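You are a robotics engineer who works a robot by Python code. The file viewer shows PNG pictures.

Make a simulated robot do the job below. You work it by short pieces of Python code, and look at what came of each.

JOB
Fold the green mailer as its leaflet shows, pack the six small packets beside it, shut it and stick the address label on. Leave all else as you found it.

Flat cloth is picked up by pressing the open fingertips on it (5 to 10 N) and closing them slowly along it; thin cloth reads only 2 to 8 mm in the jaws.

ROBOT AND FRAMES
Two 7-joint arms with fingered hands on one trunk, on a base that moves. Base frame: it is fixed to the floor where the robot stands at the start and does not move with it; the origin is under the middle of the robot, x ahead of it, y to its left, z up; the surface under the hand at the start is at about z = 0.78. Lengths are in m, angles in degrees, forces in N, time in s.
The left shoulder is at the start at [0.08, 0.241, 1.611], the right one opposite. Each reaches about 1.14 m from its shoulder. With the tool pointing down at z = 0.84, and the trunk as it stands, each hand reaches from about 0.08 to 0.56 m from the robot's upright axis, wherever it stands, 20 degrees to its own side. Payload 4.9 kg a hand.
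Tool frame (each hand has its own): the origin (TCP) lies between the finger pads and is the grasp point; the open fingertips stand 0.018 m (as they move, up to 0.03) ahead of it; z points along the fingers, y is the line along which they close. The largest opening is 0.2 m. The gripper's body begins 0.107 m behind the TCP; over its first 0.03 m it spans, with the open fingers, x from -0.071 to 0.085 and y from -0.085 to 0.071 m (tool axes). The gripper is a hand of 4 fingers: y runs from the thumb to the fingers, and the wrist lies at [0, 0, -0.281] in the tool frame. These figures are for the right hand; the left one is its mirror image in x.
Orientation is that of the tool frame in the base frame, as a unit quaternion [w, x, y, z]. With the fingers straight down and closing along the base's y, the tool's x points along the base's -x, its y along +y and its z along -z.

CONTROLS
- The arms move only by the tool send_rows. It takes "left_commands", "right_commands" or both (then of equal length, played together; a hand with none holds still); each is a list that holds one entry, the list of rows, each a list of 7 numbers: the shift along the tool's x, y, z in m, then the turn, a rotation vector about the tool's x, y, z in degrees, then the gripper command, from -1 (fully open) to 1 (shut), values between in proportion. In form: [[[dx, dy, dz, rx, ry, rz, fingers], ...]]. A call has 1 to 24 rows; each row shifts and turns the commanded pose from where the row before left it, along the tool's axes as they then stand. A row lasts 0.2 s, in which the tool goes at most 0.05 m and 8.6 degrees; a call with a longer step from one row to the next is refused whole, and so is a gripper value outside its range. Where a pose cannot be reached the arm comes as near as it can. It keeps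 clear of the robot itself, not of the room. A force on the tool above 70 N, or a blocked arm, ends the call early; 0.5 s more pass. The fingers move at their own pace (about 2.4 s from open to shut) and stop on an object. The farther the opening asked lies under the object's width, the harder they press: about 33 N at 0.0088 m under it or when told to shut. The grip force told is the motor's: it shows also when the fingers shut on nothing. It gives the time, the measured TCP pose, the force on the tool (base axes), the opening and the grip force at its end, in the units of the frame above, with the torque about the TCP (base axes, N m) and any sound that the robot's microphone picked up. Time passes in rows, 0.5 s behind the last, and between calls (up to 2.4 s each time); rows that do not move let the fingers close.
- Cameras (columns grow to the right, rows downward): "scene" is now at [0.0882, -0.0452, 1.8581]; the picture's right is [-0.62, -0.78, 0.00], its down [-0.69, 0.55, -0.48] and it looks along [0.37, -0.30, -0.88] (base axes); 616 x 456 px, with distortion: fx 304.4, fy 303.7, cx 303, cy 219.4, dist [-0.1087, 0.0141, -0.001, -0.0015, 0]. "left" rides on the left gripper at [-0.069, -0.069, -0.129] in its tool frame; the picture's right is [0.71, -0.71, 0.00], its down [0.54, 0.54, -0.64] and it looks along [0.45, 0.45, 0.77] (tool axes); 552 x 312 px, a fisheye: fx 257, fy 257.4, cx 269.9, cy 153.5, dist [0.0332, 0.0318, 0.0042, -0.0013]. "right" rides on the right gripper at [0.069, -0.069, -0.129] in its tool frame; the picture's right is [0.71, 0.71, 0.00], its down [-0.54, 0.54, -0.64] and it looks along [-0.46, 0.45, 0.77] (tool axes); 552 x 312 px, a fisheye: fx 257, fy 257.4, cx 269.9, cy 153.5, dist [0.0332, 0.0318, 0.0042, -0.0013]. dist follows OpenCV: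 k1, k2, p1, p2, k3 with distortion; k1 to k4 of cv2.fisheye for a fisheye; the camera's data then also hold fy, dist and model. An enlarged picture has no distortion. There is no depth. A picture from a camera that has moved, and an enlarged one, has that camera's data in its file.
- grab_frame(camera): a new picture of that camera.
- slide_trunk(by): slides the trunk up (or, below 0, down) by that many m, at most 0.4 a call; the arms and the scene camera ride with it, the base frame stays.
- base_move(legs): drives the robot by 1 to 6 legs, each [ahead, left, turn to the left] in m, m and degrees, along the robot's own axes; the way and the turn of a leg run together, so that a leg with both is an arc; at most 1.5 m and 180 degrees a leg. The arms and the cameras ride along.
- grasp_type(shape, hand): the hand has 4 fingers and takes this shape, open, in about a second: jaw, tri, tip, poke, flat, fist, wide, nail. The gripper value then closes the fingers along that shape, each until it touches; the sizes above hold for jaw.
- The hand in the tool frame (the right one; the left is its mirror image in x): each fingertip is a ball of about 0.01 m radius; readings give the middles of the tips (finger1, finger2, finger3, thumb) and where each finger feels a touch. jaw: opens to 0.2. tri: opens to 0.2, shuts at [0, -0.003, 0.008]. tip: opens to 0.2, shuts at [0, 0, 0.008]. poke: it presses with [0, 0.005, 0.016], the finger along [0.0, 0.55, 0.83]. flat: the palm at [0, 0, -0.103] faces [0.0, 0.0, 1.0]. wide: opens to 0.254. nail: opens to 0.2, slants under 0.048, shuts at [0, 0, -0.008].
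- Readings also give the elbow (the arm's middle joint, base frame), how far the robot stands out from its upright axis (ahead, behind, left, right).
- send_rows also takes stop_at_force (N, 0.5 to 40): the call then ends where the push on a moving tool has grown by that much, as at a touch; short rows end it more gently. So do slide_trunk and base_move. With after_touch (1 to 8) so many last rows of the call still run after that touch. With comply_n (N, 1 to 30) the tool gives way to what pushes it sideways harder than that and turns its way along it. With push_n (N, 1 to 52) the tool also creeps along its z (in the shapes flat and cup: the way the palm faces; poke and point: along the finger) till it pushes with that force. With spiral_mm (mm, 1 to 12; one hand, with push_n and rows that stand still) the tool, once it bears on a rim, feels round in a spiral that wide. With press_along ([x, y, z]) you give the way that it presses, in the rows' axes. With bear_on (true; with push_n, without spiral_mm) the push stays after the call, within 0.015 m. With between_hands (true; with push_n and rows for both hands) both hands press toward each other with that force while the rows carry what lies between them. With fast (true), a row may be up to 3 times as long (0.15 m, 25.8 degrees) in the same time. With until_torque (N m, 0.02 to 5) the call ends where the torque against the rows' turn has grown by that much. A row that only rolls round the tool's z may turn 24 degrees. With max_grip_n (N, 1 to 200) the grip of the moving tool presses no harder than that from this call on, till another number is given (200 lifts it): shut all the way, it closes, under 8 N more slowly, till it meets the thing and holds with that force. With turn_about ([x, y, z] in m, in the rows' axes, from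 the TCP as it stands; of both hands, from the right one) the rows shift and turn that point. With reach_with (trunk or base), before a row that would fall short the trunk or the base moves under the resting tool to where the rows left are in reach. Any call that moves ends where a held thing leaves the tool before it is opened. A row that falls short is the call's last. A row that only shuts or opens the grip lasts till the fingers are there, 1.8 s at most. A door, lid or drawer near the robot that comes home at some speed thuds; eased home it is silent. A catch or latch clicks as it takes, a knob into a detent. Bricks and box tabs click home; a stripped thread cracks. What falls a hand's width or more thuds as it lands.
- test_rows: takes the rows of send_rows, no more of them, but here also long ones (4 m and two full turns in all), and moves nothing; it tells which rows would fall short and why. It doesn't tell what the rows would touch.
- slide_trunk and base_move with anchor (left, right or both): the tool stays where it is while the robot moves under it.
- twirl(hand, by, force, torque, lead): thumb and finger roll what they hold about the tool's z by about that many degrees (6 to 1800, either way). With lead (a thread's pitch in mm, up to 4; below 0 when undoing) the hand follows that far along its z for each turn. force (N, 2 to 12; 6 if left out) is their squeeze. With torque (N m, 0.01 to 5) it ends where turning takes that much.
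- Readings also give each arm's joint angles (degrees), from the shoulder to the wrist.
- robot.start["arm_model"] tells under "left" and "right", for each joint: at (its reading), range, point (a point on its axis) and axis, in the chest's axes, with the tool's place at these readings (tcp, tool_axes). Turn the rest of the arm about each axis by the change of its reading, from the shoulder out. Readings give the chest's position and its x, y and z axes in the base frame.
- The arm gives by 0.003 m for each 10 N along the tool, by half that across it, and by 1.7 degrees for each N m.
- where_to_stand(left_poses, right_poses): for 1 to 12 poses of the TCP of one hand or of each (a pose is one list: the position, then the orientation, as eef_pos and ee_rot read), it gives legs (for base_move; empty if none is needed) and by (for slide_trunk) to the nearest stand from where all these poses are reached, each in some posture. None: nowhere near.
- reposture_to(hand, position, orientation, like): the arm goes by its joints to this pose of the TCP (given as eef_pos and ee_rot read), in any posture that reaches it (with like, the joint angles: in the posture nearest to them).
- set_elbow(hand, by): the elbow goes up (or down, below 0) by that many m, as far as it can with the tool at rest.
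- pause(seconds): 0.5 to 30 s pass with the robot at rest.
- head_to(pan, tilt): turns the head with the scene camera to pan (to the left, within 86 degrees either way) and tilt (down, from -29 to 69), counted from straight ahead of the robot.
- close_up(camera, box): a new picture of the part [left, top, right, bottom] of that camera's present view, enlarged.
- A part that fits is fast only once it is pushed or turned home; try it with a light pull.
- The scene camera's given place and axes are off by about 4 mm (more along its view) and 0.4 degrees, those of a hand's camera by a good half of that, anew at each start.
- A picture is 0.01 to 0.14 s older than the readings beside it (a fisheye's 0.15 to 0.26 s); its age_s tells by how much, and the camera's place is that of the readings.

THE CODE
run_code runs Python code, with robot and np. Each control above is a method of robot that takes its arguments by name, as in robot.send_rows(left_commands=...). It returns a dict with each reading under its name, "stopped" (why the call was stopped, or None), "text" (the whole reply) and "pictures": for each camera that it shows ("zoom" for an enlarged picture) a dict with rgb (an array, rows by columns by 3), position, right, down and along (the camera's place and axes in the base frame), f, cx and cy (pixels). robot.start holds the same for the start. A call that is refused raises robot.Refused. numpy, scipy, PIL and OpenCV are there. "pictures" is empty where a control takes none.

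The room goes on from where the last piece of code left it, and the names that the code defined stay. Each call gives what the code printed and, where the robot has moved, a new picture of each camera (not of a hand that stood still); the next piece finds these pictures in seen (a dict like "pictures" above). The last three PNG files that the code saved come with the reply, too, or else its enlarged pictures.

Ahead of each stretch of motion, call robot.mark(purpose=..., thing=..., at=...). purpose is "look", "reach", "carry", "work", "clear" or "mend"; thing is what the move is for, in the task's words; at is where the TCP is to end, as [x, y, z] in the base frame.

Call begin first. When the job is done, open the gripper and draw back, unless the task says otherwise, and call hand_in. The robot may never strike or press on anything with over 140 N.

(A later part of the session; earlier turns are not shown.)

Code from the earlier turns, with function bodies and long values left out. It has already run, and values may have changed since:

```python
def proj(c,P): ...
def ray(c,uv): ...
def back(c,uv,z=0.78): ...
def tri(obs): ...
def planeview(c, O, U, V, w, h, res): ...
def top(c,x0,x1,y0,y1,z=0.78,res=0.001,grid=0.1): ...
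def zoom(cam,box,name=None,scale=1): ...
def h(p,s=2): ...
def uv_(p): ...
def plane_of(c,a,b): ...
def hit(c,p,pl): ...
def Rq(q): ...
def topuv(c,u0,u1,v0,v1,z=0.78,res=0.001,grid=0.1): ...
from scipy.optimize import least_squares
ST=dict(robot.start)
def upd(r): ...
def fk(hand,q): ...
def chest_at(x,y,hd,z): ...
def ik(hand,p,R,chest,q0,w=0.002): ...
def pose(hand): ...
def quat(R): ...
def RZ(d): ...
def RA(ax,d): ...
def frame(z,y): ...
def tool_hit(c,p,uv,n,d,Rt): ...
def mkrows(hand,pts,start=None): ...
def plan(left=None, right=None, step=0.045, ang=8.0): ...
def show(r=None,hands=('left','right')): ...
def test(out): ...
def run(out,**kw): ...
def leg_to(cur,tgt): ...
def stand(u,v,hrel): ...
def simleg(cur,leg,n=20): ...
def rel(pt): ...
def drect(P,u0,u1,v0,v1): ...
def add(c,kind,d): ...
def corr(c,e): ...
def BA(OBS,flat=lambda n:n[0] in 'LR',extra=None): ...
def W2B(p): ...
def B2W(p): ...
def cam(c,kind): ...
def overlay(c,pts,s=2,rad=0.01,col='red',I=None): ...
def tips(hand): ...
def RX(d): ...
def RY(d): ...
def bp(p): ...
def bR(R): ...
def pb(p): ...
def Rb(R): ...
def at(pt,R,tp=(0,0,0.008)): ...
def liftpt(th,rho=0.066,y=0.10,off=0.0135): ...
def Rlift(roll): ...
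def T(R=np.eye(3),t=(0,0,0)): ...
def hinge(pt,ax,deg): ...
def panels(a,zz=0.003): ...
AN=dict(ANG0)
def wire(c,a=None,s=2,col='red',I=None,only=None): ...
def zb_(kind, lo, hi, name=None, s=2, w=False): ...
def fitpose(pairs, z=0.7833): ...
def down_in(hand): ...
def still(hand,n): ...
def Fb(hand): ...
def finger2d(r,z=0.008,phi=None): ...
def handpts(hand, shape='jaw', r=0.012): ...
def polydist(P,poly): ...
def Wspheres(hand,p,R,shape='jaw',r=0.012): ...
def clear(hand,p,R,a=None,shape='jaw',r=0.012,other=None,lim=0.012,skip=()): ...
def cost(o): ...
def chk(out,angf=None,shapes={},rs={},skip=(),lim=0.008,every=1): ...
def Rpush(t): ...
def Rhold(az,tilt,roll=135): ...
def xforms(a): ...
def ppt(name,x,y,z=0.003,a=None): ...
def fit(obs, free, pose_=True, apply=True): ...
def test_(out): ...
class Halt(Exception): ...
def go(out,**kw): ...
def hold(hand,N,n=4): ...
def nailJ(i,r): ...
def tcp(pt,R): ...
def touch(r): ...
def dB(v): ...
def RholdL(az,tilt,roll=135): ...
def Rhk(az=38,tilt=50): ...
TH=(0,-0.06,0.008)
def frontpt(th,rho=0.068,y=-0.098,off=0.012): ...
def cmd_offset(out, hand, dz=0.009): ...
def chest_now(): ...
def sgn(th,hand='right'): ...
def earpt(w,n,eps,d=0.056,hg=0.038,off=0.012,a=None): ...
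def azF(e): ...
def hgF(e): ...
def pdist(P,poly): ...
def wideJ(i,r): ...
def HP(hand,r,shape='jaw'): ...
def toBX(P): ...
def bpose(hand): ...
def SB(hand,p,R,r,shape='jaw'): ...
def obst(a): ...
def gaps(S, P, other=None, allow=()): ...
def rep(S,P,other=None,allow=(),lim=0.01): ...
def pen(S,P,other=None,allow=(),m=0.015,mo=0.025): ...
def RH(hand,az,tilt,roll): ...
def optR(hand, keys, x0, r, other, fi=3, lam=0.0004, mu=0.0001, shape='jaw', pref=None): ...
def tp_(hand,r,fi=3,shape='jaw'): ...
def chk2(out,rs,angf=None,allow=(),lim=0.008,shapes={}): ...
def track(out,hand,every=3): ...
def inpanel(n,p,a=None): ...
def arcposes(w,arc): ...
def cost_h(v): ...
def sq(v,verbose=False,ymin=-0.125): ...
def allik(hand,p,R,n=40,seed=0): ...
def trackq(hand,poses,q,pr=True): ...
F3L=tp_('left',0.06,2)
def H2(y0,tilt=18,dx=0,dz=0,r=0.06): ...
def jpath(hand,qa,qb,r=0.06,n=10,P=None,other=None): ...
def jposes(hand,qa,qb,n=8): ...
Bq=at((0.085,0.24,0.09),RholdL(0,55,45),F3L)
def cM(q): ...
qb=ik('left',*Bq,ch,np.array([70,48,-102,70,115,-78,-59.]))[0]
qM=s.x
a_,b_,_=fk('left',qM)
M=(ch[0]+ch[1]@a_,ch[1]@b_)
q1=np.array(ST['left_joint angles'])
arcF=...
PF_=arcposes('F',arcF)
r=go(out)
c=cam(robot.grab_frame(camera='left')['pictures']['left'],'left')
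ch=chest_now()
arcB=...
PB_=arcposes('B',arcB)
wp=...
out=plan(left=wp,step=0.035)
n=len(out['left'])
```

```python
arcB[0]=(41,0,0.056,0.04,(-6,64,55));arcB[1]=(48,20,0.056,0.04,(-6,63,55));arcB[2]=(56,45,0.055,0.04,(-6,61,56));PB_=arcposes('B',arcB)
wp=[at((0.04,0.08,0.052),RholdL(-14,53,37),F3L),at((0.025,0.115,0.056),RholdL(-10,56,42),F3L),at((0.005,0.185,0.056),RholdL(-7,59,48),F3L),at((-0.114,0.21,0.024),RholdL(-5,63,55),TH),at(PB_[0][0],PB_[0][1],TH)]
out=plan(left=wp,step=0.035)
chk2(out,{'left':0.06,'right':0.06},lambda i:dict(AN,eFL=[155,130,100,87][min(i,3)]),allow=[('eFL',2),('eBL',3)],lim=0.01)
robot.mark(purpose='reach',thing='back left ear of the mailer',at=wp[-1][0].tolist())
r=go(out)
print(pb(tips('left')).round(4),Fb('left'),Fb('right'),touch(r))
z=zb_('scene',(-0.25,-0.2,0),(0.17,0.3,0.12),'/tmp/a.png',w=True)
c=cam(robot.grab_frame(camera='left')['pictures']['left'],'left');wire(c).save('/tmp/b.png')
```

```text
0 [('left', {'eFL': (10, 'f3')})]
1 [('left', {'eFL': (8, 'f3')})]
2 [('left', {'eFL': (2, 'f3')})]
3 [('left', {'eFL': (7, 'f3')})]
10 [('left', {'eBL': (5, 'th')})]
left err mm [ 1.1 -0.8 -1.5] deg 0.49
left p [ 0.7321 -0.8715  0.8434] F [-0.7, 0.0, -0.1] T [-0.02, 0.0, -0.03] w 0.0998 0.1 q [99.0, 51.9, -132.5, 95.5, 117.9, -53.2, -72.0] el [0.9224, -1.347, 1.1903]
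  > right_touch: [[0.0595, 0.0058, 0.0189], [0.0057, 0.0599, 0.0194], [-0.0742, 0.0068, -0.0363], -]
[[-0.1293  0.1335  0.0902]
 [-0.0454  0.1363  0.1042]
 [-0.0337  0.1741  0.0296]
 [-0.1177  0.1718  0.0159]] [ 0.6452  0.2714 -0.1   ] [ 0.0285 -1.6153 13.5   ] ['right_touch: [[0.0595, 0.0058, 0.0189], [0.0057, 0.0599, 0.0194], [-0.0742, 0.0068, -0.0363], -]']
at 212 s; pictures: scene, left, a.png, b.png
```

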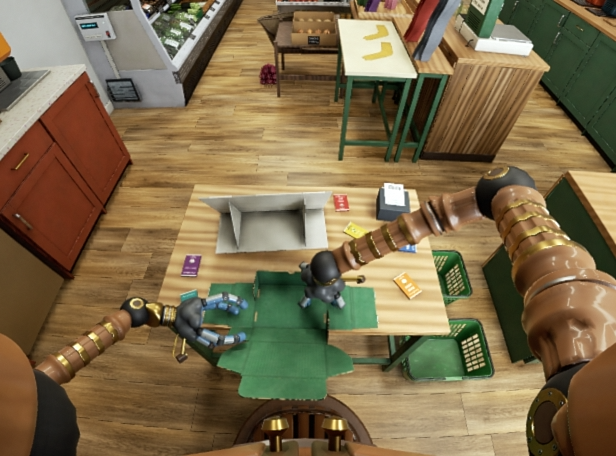

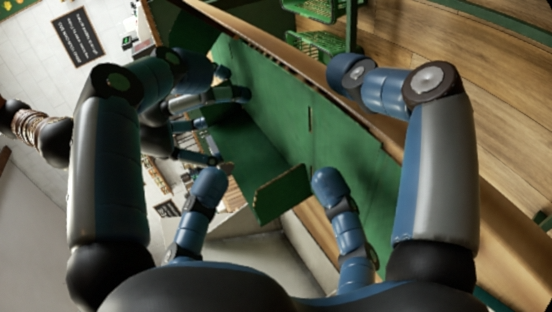

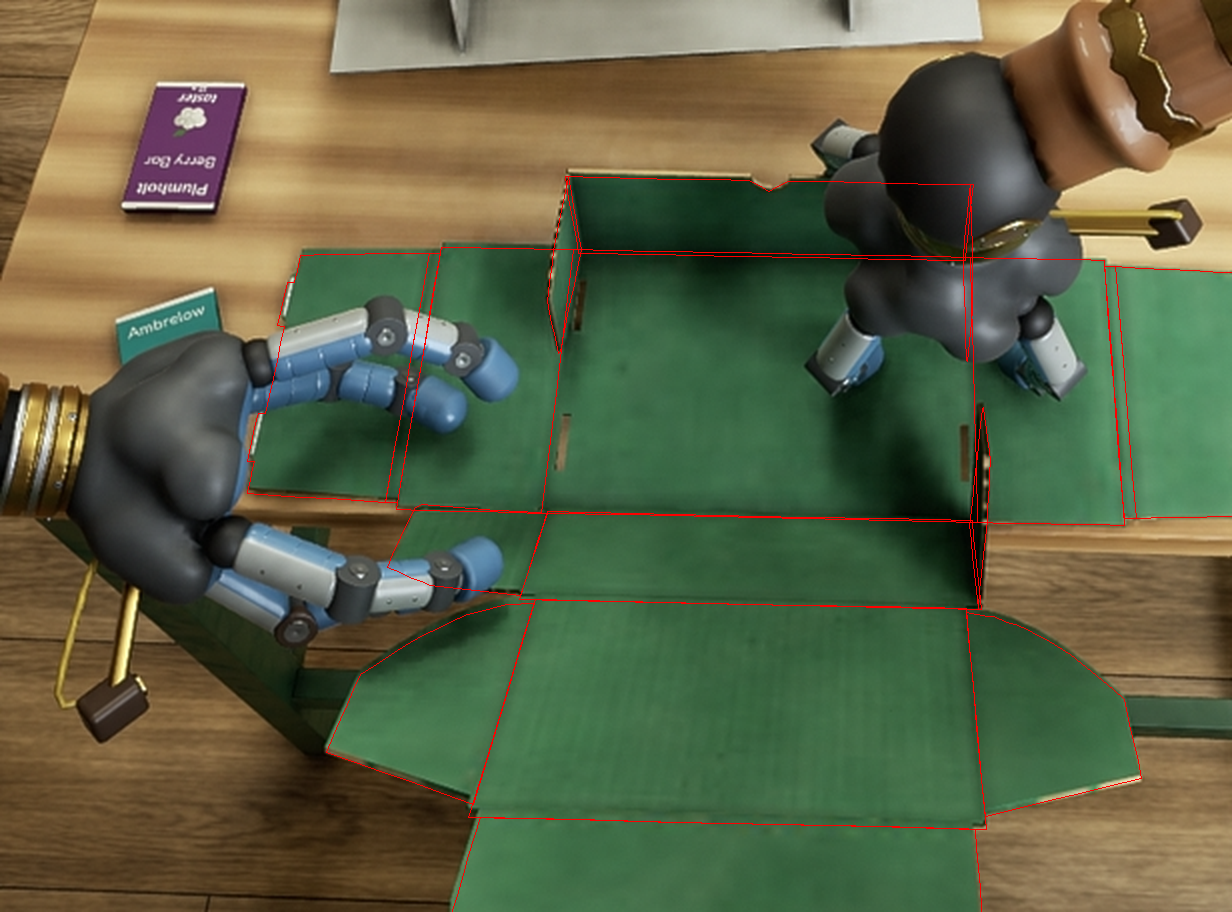

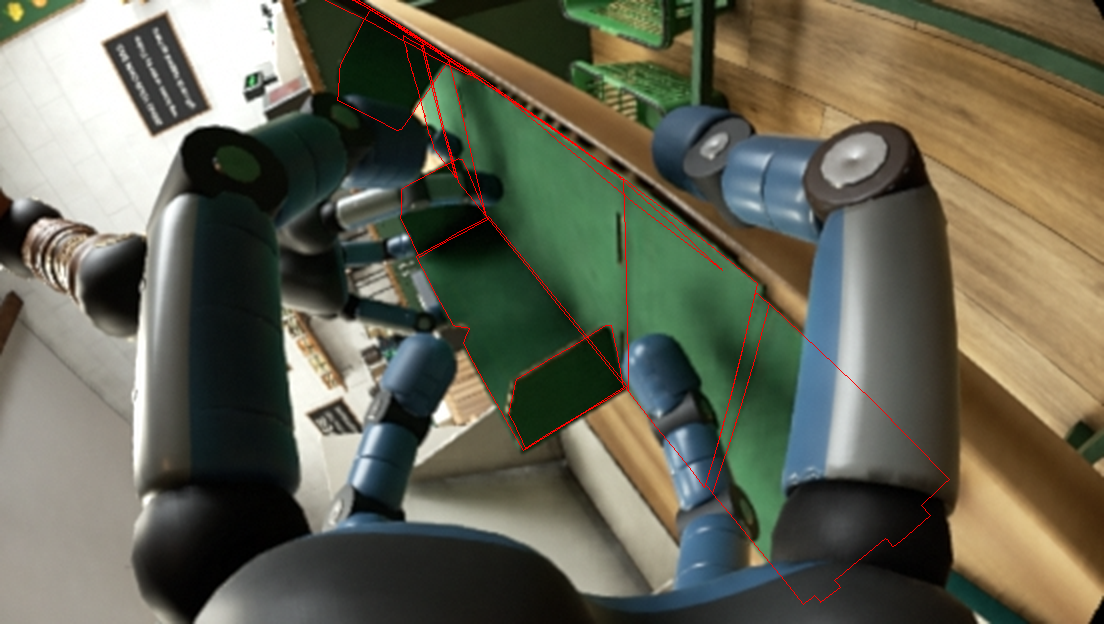

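```python
Rs=SB('right',*bpose('right'),0.06)
arcB=[(41,0,0.056,0.04,(-6,64,55)),(48,20,0.056,0.04,(-6,63,58)),(56,45,0.055,0.04,(-5,61,63)),(59,70,0.054,0.04,(-3,58,68)),(59,95,0.054,0.04,(-1,56,70)),(58,120,0.055,0.037,(2,54,70)),(54,142,0.056,0.033,(5,52,69)),(47,158,0.056,0.029,(8,50,68)),(38,172,0.055,0.026,(10,49,68))]
PB_=arcposes('B',arcB)
for p,R,a in PB_: print(rep(SB('left',p-R@TH,R,0.06),obst(a),Rs,[('eBL',3),('B',3)],0.02),rep(SB('left',p-R@TH,R,0.06),{k:v for k,v in obst(dict(a,B=a['B']+8)).items() if k in('lid','dL')},None,lim=0.02))
```

```text
{'eBL': (2, 'th'), 'oL': (16, 'f3'), 'table': (19, 'f3')} {'dL': (7, 'f1')}
{'eBL': (8, 'th')} {'dL': (13, 'f1')}
{'eBL': (16, 'th')} {'dL': (10, 'f1')}
{'eFL': (7, 'f3')} {'dL': (12, 'f1')}
{'eFL': (10, 'f3')} {'dL': (18, 'f1')}
{'eFL': (18, 'f3')} {'lid': (20, 'f1')}
{'eBL': (19, 'th')} {'dL': (13, 'cam')}
{'eBL': (16, 'th')} {'lid': (16, 'f1')}
{'base': (20, 'th'), 'B': (18, 'th'), 'eBL': (13, 'th')} {'lid': (14, 'f1')}
at 212 s; pictures: none, as the robot has not moved
```

```python
wp=[at(p,R,TH) for p,R,a in PB_[1:]]
robot.mark(purpose='work',thing='back left ear of the mailer',at=wp[-1][0].tolist())
r=go(plan(left=wp,step=0.02))
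print(pb(tips('left')).round(4),Fb('left'),Fb('right'),touch(r))
AN.update(eBL=170,B=36)
z=zb_('scene',(-0.3,-0.2,0),(0.17,0.3,0.12),'/tmp/a.png',w=True)
c=cam(robot.grab_frame(camera='left')['pictures']['left'],'left');wire(c).save('/tmp/b.png')
```

```text
left err mm [-1.1  1.   3.7] deg 0.35
left p [ 0.77   -0.7433  0.8638] F [-1.6, 0.2, 1.3] T [0.0, -0.02, -0.01] w 0.0995 0.2 q [72.1, 56.6, -128.8, 106.1, 95.9, -44.0, -55.0] el [0.772, -1.2853, 1.2204]
  > left_touch: [-, -, -, [-0.0055, -0.0631, 0.0191]]
  > right_touch: [[0.0588, 0.0065, 0.019], [0.0056, 0.0606, 0.019], [-0.0731, 0.0067, -0.0362], -]
[[-0.1261  0.0172  0.0955]
 [-0.0525 -0.017   0.1209]
 [-0.0112  0.0268  0.0617]
 [-0.0845  0.0612  0.0381]] [1.5524 0.436  1.3   ] [-0.2963 -1.101  14.5   ] ['left_touch: [-, -, -, [-0.0055, -0.0631, 0.0191]]', 'right_touch: [[0.0588, 0.0065, 0.019], [0.0056, 0.0606, 0.019], [-0.0731, 0.0067, -0.0362], -]']
at 216 s; pictures: scene, left, a.png, b.png
```

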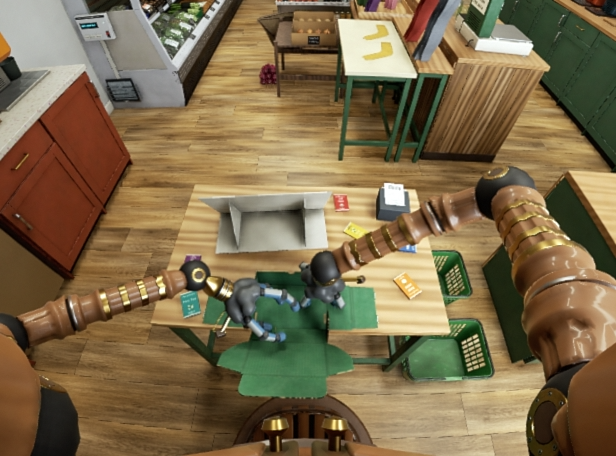

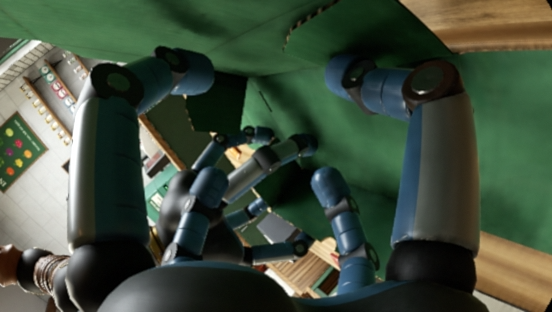

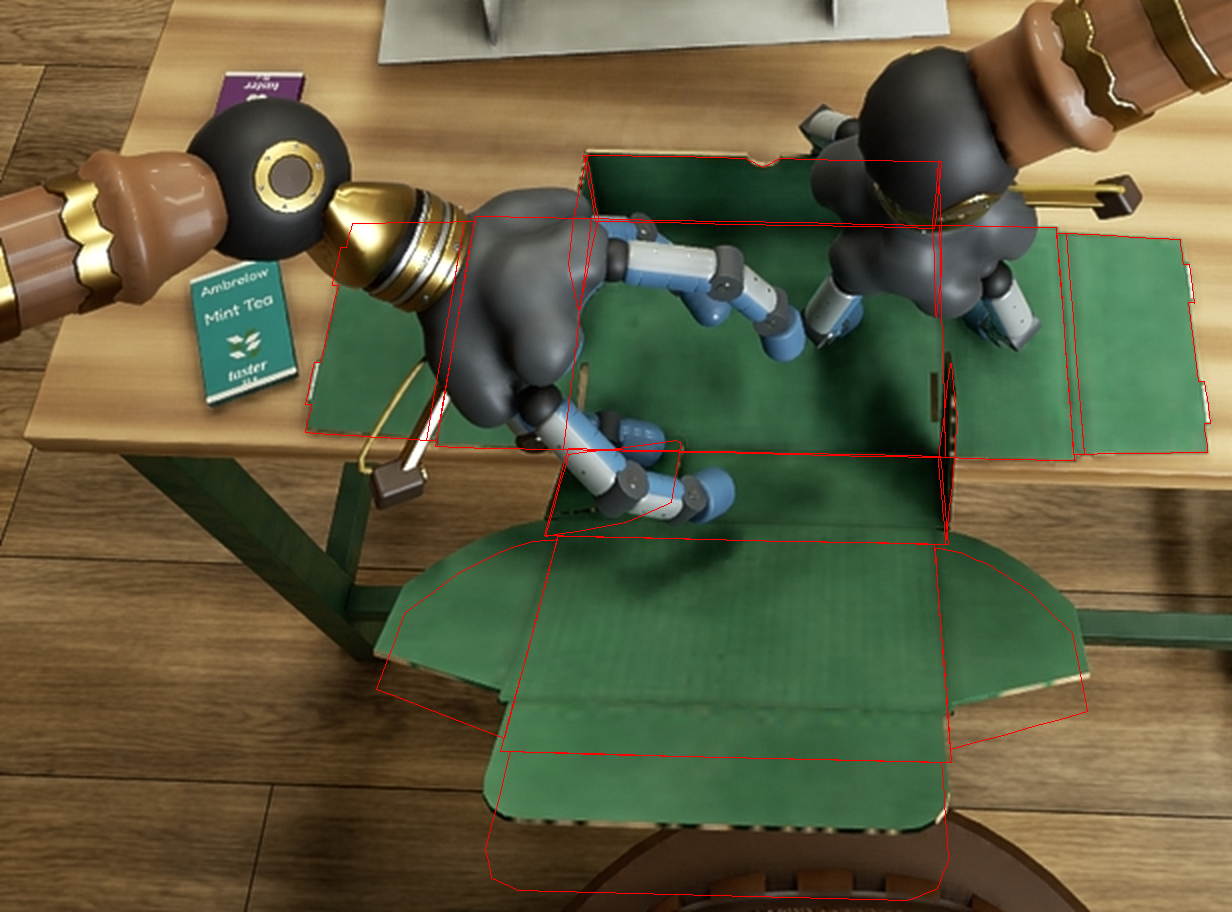

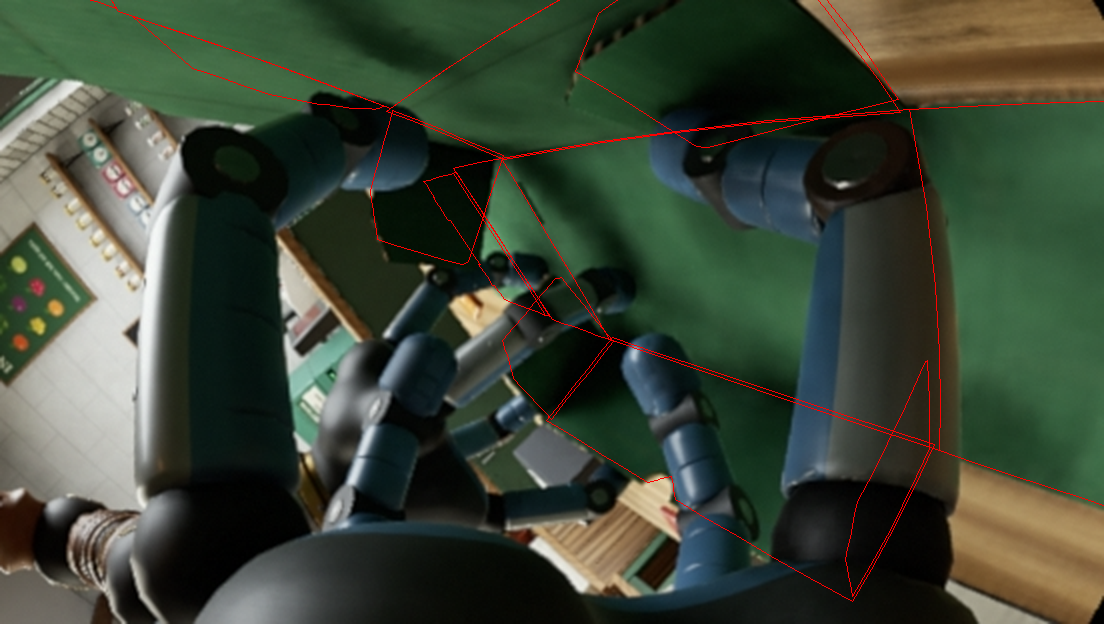

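```python
fit([(z,h((1090,678)),'dR',(-0.2733,-0.177,0.0015)),(z,h((375,655)),'dL',(-0.2733,0.177,0.0015))],['B'],pose_=False)
AN['eBL']=85
print('teal',pb(back(z,[h(p) for p in[(190,273),(279,259),(297,370),(207,402)]],0.792)).round(3))
def rotabout(p,R,pt,ax,deg): Q=RA(ax,deg);return np.array(pt)+Q@(p-np.array(pt)),Q@R
def f3gap(p,R,F):
    J=finger2d(0.06);pts=np.vstack([np.linspace(J[i],J[i+1],30) for i in range(3)]);P=np.c_[-pts[:,0],0*pts[:,0],pts[:,1]]@R.T+p
    return pdist(P,panels(dict(AN,F=F),0.0015)['F']).min()
pR,RR=bpose('right');T_=pb(tips('right'));rear=T_[:2].mean(0);d0=f3gap(pR,RR,82.3);print(d0,rear)
for a in(4,6,8,10,12):
    p,R=rotabout(pR,RR,rear,[0,-1,0],a);Fs=np.arange(80,100,0.25);g=[f3gap(p,R,F) for F in Fs];i=max(i for i in range(len(Fs)) if g[i]<d0) if min(g)<d0 else 0;print(a,Fs[i])
```

```text
pose [-0.0455  0.0331 -1.9661] {'B': 42.2} res mm [0.3 0.4]
teal [[ 0.029  0.378  0.012]
 [ 0.04   0.321  0.012]
 [-0.034  0.292  0.012]
 [-0.056  0.344  0.012]]
0.00486818607030265 [ 0.0109 -0.0987  0.0158]
4 85.75
6 87.5
8 89.0
10 90.75
12 92.25
at 216 s; pictures: none, as the robot has not moved
```

```python
ch=chest_now()
PIV=np.array([-0.0775,0,0])
def Rtilt(a,dz=0): p,R=rotabout(pR,RR,PIV,[0,-1,0],a);return tcp(p+[0,0,dz],R)
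wl=[at((-0.062,0.08,0.058),RholdL(6,52,70),TH),at((-0.045,0.125,0.068),RholdL(4,55,72),TH),at((-0.005,0.20,0.068),RholdL(8,54,80),TH),at((0.088,0.262,0.05),RholdL(20,50,90),TH),at((0.092,0.264,0.033),RholdL(22,49,90),TH),at((0.092,0.264,0.017),RholdL(22,48,90),TH)]
o1=plan(left=wl[:4],step=0.035)
chk2(o1,{'left':0.06,'right':0.06},lambda i:dict(AN,eBL=[150,125,100,85][min(i,3)]),allow=[('eBL',3)],lim=0.015)
track(o1,'left');print(test_(o1)['text'][:100])
for p,R in wl[3:]: print(rep(SB('left',pb(p),Rb(R),0.06),obst(AN),lim=0.06))
track({'right':[(*Rtilt(a),0) for a in(5,10,14)]},'right',1)
```

```text
1 [('left', {'eBL': (12, 'th')})]
2 [('left', {'eBL': (10, 'th')})]
4 [('left', {'eFL': (10, 'f3')})]
0 [  73.   57. -127.  106.   98.  -45.  -57.] err 0.0 0.0 elbow [-0.29  0.53  0.44]
3 [  80.   56. -123.  103.  107.  -51.  -69.] err 0.0 0.0 elbow [-0.33  0.54  0.44]
6 [  79.   58. -117.   94.  112.  -62.  -86.] err 0.0 0.0 elbow [-0.32  0.55  0.45]
9 [  62.   59. -107.   71.  116.  -76. -110.] err 0.0 0.0 elbow [-0.21  0.51  0.47]
every row is in reach
left fingertips at the last pose, as now bent (base frame): [[0.606, -0.912, 0
{'iL': (38, 'th'), 'table': (38, 'th')}
{'sL': (57, 'th'), 'iL': (25, 'th'), 'table': (21, 'th'), 'leaf1': (59, 'f3')}
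{'oL': (56, 'th'), 'sL': (51, 'th'), 'iL': (13, 'th'), 'table': (6, 'th'), 'leaf1': (56, 'f3')}
0 [  25.   73. -134.  109.   34.  -63.  -22.] err 0.0 0.0 elbow [-0.01 -0.43  0.56]
1 [  25.   73. -135.  112.   27.  -68.  -17.] err 0.0 0.0 elbow [-0.01 -0.43  0.55]
2 [  25.   72. -136.  114.   21.  -72.  -14.] err 0.0 0.0 elbow [-0.01 -0.43  0.54]
at 216 s; pictures: scene
```

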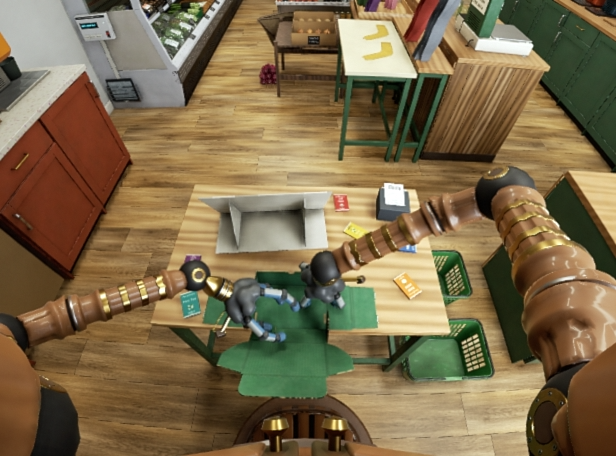

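```python
robot.mark(purpose='reach',thing='left side wall of the mailer',at=wl[-1][0].tolist())
r=go(o1)
pR,RR=bpose('right')
robot.mark(purpose='work',thing='mailer blank (tip its front up to get under the left side wall)',at=Rtilt(14,0.004)[0].tolist())
r=go(plan(left=[wl[4],wl[4],wl[5],wl[5]],right=[Rtilt(2,0.004),Rtilt(6,0.004),Rtilt(10,0.004),Rtilt(14,0.004)]))
print(pb(tips('left')).round(4),pb(tips('right')).round(4),Fb('left'),Fb('right'),touch(r))
z=zb_('scene',(-0.3,-0.3,0),(0.17,0.3,0.12),'/tmp/a.png',w=True)
c=cam(robot.grab_frame(camera='left')['pictures']['left'],'left');wire(c).save('/tmp/b.png')
```

```text
left err mm [ 0.9  0.9 -1.1] deg 0.44
left p [ 0.5588 -0.8737  0.88  ] F [-0.7, 0.3, -0.7] T [0.01, -0.01, -0.02] w 0.1002 0.0 q [63.5, 58.9, -107.8, 72.1, 115.5, -76.0, -110.3] el [0.7198, -1.2452, 1.2513]
  > right_touch: [[0.0598, 0.0056, 0.0186], [0.006, 0.0601, 0.019], [-0.0739, 0.0071, -0.036], -]
left err mm [ 0.1 -0.6 -1.1] deg 0.52
right err mm [ 2.   1.8 -6.7] deg 0.59
left p [ 0.5556 -0.875   0.8458] F [-0.9, 0.5, -0.4] T [-0.01, -0.01, -0.02] w 0.1002 0.1 q [60.9, 57.4, -107.8, 68.0, 112.7, -75.5, -112.5] el [0.7163, -1.2291, 1.2345]
right p [ 0.7234 -0.5835  0.8409] F [0.2, 0.1, -0.5] T [-0.04, 0.0, 0.0] w 0.1002 0.0 q [25.4, 71.5, -136.8, 114.5, 19.9, -72.8, -13.4] el [0.8987, -0.2933, 1.3172]
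  > right_touch: [-, -, [-0.0729, 0.0063, -0.03], -]
[[0.0208 0.2493 0.0601]
 [0.0621 0.1899 0.1049]
 [0.1325 0.2047 0.0607]
 [0.0912 0.265  0.016 ]] [[ 0.0033 -0.1438  0.034 ]
 [ 0.0043 -0.0583  0.0335]
 [ 0.0784 -0.0594  0.0738]
 [ 0.0777 -0.1434  0.0739]] [ 1.0235 -0.1119 -0.4   ] [-0.1456 -0.1697 -0.5   ] ['right_touch: [-, -, [-0.0729, 0.0063, -0.03], -]']
at 220 s; pictures: scene, right, left, a.png, b.png
```

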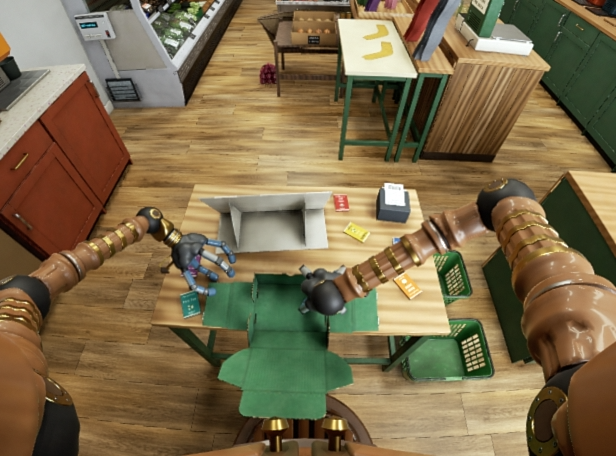

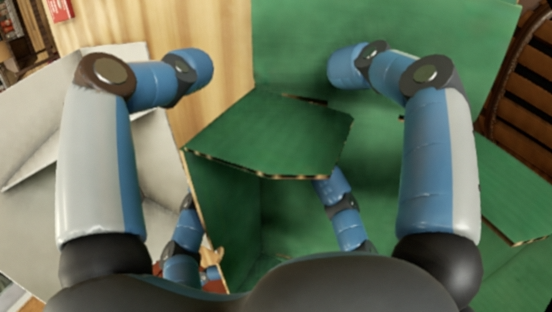

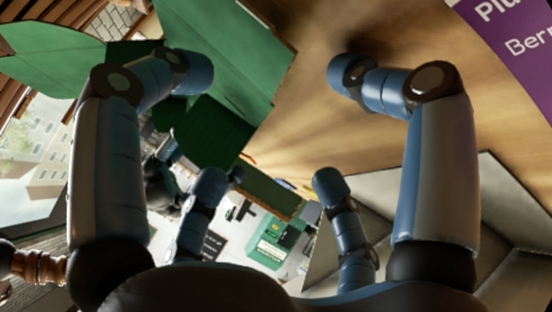

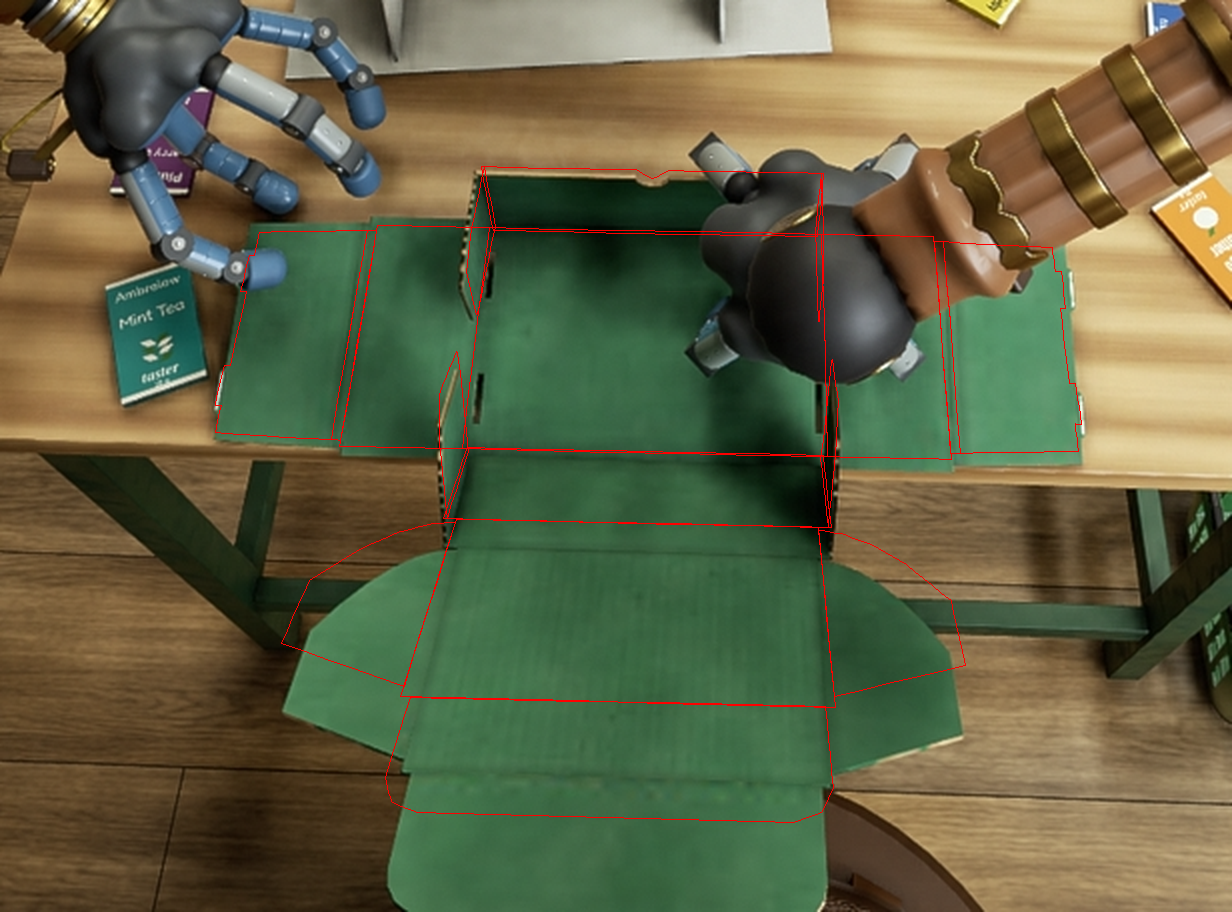

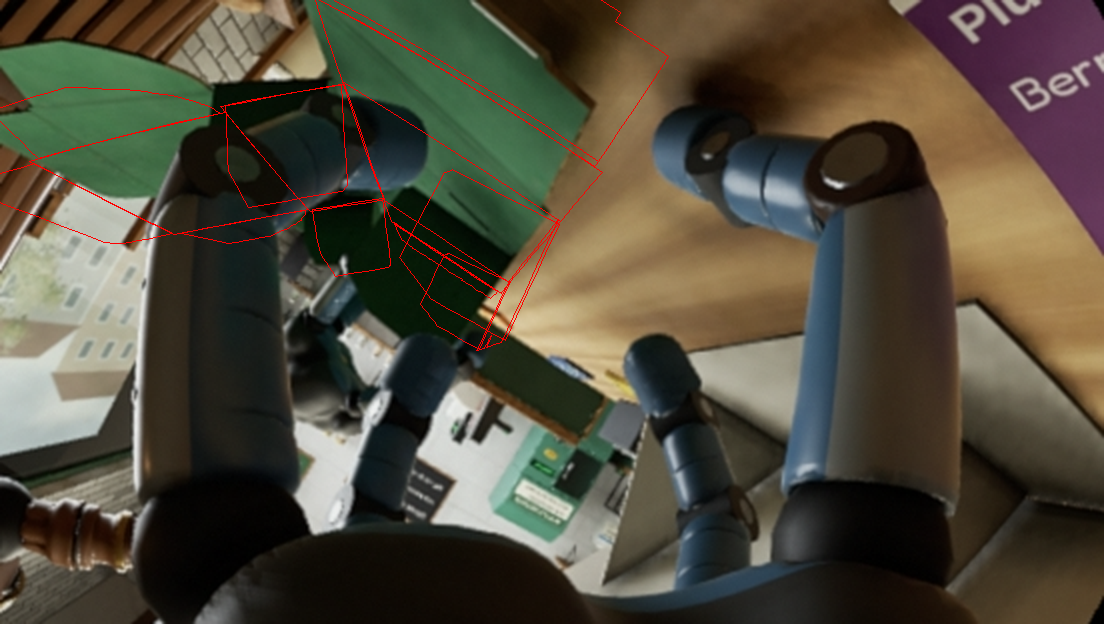

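```python
def fit6(obs,free=()):
    def M(v): return T(RZ(v[3])@RA([0,-1,0],v[4])@RA([1,0,0],v[5]),v[:3])
    def f(v):
        a=dict(AN);a.update(zip(free,v[6:]));X=xforms(a);res=[]
        for c_,px,n,q in obs:
            q=(*q,0.003) if len(q)==2 else q
            P=bp((M(v)@X[n]@np.array([*q,1]))[:3]);d=ray(c_,px)[0];w=P-c_['position'];res+=list((w-d*(w@d))*1000)
        return np.r_[res,(v[6:]-[AN[k] for k in free])*0.003]
    s=least_squares(f,np.r_[np.zeros(6),[AN[k] for k in free]],x_scale=np.r_[0.001,0.001,0.001,0.3,0.3,0.3,[1]*len(free)])
    print('shift',s.x[:3].round(4),'yaw/pitch/roll',s.x[3:6].round(1),dict(zip(free,s.x[6:].round(1))),'res',np.linalg.norm(f(s.x)[:3*len(obs)].reshape(-1,3),axis=1).round(1))
    return M(s.x),dict(zip(free,s.x[6:].tolist()))
M_,fr=fit6([(z,h((371,217)),'oL',(0.0775,0.198)),(z,h((340,455)),'oL',(-0.0775,0.198)),(z,h((249,225)),'iL',(0.0706,0.281)),(z,h((214,440)),'iL',(-0.0706,0.281)),(z,h((953,472)),'oR',(-0.0775,-0.198)),(z,h((1081,463)),'iR',(-0.0706,-0.281)),(c,h((592,104)),'iL',(0.0706,0.281)),(c,h((545,210)),'oL',(0.0775,0.198)),(z,h((962,738)),'dR',(-0.2733,-0.177,0.0015)),(z,h((283,712)),'dL',(-0.2733,0.177,0.0015)),(z,h((476,173)),'F',(0.155,0.1155,0.0015))],['B','F'])
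for q in[(0.0706,0.281,0),(0.047,0.262,0),(-0.0775,0.198,0),(-0.0775,-0.198,0)]: print((M_@np.r_[q,1])[:3].round(4))
```

```text
shift [-0.0076 -0.001   0.0139] yaw/pitch/roll [-0.2 10.8  0.1] {'B': np.float64(43.1), 'F': np.float64(80.5)} res [1.5 0.6 0.8 0.8 0.1 0.6 1.5 2.5 0.6 0.3 0.8]
[0.0629 0.2797 0.0276]
[0.0397 0.2608 0.0231]
[-0.0829  0.1974 -0.0003]
[-0.0845 -0.1986 -0.0009]
at 220 s; pictures: none, as the robot has not moved
```

```python
def com(a):
    m=0;s=np.zeros(3)
    for n,pl in panels(a,0.0015).items():
        for i in range(1,len(pl)-1):
            N=np.cross(pl,np.roll(pl,-1,0)).sum(0);N/=np.linalg.norm(N);A_r=np.cross(pl[i]-pl[0],pl[i+1]-pl[0])@N/2;m+=A_r;s+=A_r*(pl[0]+pl[i]+pl[i+1])/3
    return m,s/m
m,cc=com(dict(AN,B=43,F=80.5));print(m,cc,(M_@np.r_[cc,1])[:3])
for B in(43,55,67): print(B,com(dict(AN,B=B,F=69,oL=45,sL=45))[1].round(4))
robot.mark(purpose='reach',thing='left side wall of the mailer',at=at((0.048,0.262,0.016),RholdL(22,48,90),TH)[0].tolist())
r=go(plan(left=[at((0.047,0.262,0.0162),RholdL(22,48,90),TH)],step=0.015))
print(pb(tips('left')).round(4),Fb('left'),Fb('right'),touch(r))
c=cam(robot.grab_frame(camera='left')['pictures']['left'],'left');wire(c).save('/tmp/b.png')
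z=zb_('scene',(-0.3,-0.3,0),(0.17,0.3,0.12),'/tmp/a.png',w=True)
```

```text
0.20284569000000008 [-0.0669  0.0001  0.0489] [-0.0824 -0.0007  0.0494]
43 [-0.0658 -0.0046  0.0566]
55 [-0.0561 -0.0046  0.0645]
67 [-0.045  -0.0046  0.0702]
left err mm [-1.  -1.8 -0. ] deg 0.43
left p [ 0.5968 -0.8918  0.8461] F [-0.5, -1.0, 0.6] T [0.0, 0.0, 0.0] w 0.1002 0.0 q [67.4, 57.8, -112.5, 76.0, 111.5, -72.9, -110.7] el [0.7434, -1.2681, 1.2399]
  > right_touch: [[0.0601, 0.0053, 0.0203], -, -, -]
[[-0.0237  0.2486  0.0605]
 [ 0.0178  0.1897  0.1056]
 [ 0.088   0.2044  0.0611]
 [ 0.0465  0.2641  0.016 ]] [0.0732 1.1156 0.6   ] [-0.597 -0.902  0.8  ] ['right_touch: [[0.0601, 0.0053, 0.0203], -, -, -]']
at 221 s; pictures: scene, left, b.png, a.png
```

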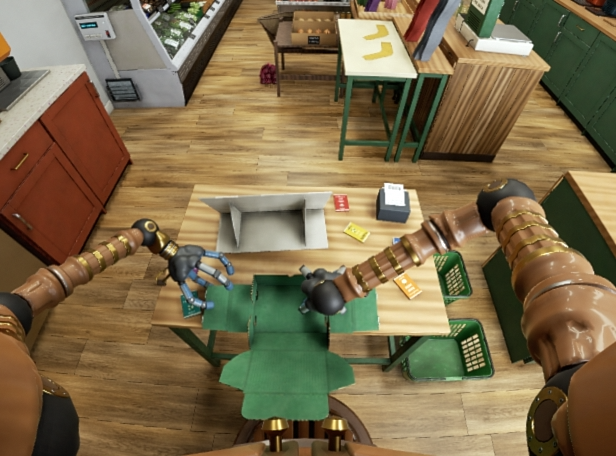

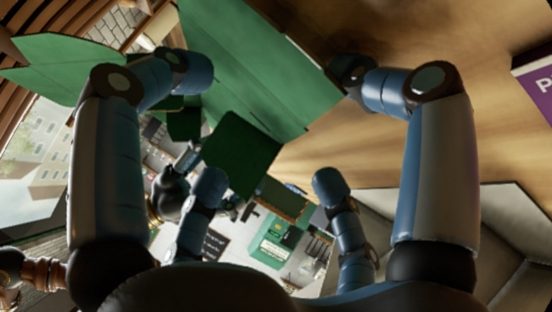

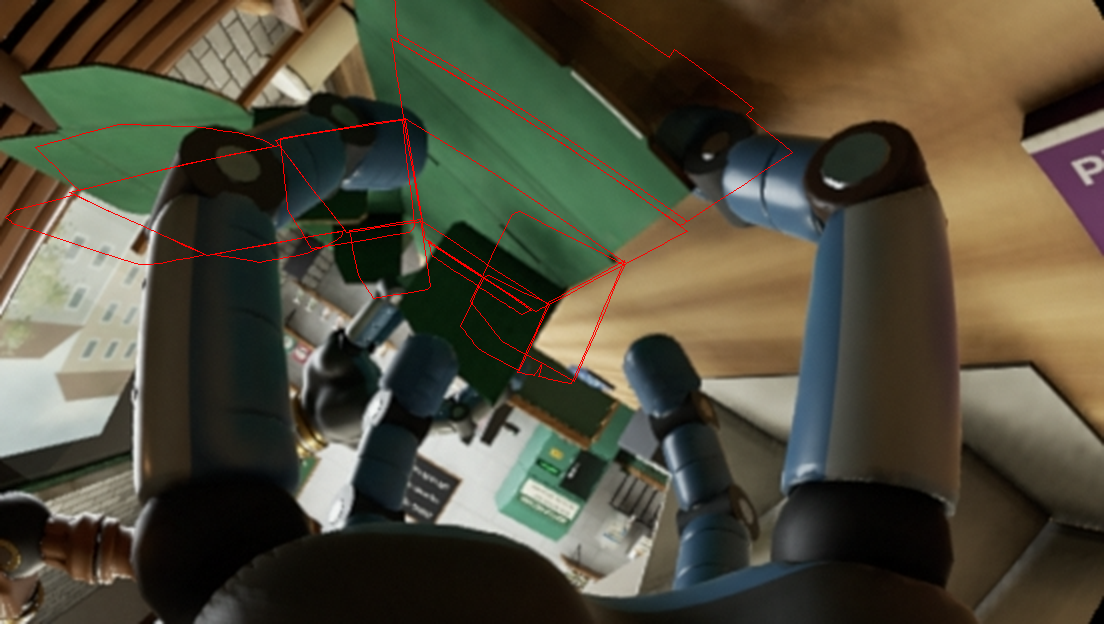

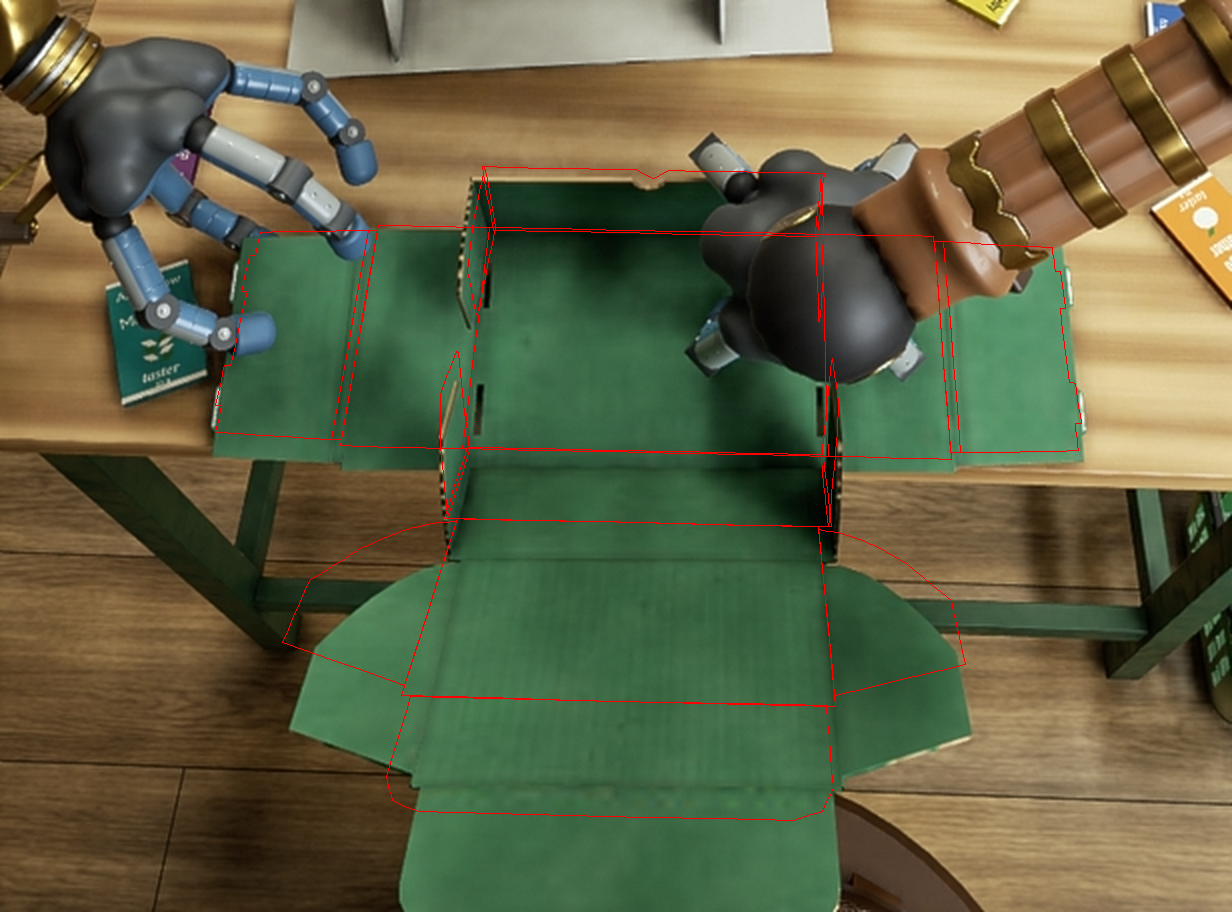

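```python
M_,fr=fit6([(z,h((368,229)),'oL',(0.0775,0.198)),(z,h((342,470)),'oL',(-0.0775,0.198)),(z,h((244,239)),'iL',(0.0706,0.281)),(z,h((212,456)),'iL',(-0.0706,0.281)),(z,h((954,472)),'oR',(-0.0775,-0.198)),(z,h((1083,461)),'iR',(-0.0706,-0.281)),(c,h((692,186)),'iL',(0.0706,0.281)),(c,h((617,262)),'oL',(0.0775,0.198)),(z,h((971,737)),'dR',(-0.2733,-0.177,0.0015)),(z,h((290,730)),'dL',(-0.2733,0.177,0.0015)),(z,h((472,179)),'F',(0.155,0.1155,0.0015))],['B','F'])
for q in[(0.0706,0.281,0),(-0.0775,0.198,0),(-0.0775,-0.198,0),(-0.0775,-0.058,0)]: print((M_@np.r_[q,1])[:3].round(4))
dx=(M_@np.r_[-0.0775,-0.058,0,1])[0]+0.0775;print(dx)
def Rtilt2(a,dz): p,R=rotabout(pR,RR,PIV,[0,-1,0],a);return tcp(p+[dx,0,dz],R)
robot.mark(purpose='work',thing='base of the mailer (hold it down)',at=Rtilt2(0,0.002)[0].tolist())
p1,R1=bpose('right');o=plan(right=[tcp(p1*0.6+0.4*(pR+[dx,0,0.002]),rotabout(pR,RR,PIV,[0,-1,0],8.4)[1]),Rtilt2(4,0.002),Rtilt2(0,0.002)],step=0.01)
r=go(o)
r=hold('right',22,4)
print(pb(tips('left')).round(4),Fb('left'),Fb('right'),touch(r))
c=cam(robot.grab_frame(camera='left')['pictures']['left'],'left');wire(c).save('/tmp/b.png')
z=zb_('scene',(-0.3,-0.3,0),(0.17,0.3,0.12),'/tmp/a.png',w=True)
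```

```text
shift [-0.0126 -0.001   0.0149] yaw/pitch/roll [ 1.  12.   0.1] {'B': np.float64(44.5), 'F': np.float64(77.8)} res [1.7 1.  0.4 1.5 1.  0.6 1.8 1.8 1.2 0.5 0.4]
[0.0517 0.2811 0.03  ]
[-0.0918  0.1957 -0.0009]
[-0.085  -0.2003 -0.0015]
[-0.0874 -0.0603 -0.0013]
-0.009865930907734743
right err mm [-1.6  0.8  2.1] deg 0.67
right p [ 0.7179 -0.5837  0.8178] F [1.0, -0.8, -0.4] T [-0.02, 0.04, 0.01] w 0.1002 0.0 q [24.2, 74.1, -134.1, 107.5, 39.2, -60.3, -24.8] el [0.8909, -0.2938, 1.3397]
  > right_touch: [-, -, [-0.0738, 0.0074, -0.0363], -]
right err mm [ 1.  -1.2 -7.1] deg 1.39
right p [ 0.7189 -0.5849  0.8107] F [1.9, 0.8, 21.8] T [-0.24, -0.82, 0.02] w 0.1 0.1 q [23.9, 73.7, -134.0, 105.8, 41.2, -59.1, -26.4] el [0.8869, -0.299, 1.3362]
  > right_touch: [[0.058, 0.0045, 0.0186], [0.0042, 0.0573, 0.0184], [-0.0747, 0.0072, -0.0371], -]
hold tips [[0.0035, -0.1416, 0.0147], [0.0034, -0.0574, 0.0142], [0.0836, -0.056, 0.032], [0.0836, -0.14, 0.0328]]
[[-0.0242  0.2483  0.0601]
 [ 0.0172  0.1894  0.1054]
 [ 0.0875  0.2038  0.0609]
 [ 0.0461  0.2635  0.0156]] [0.2765 0.1163 0.    ] [-1.4412 -1.4741 21.8   ] ['right_touch: [[0.058, 0.0045, 0.0186], [0.0042, 0.0573, 0.0184], [-0.0747, 0.0072, -0.0371], -]']
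at 224 s; pictures: scene, right, b.png, a.png
```

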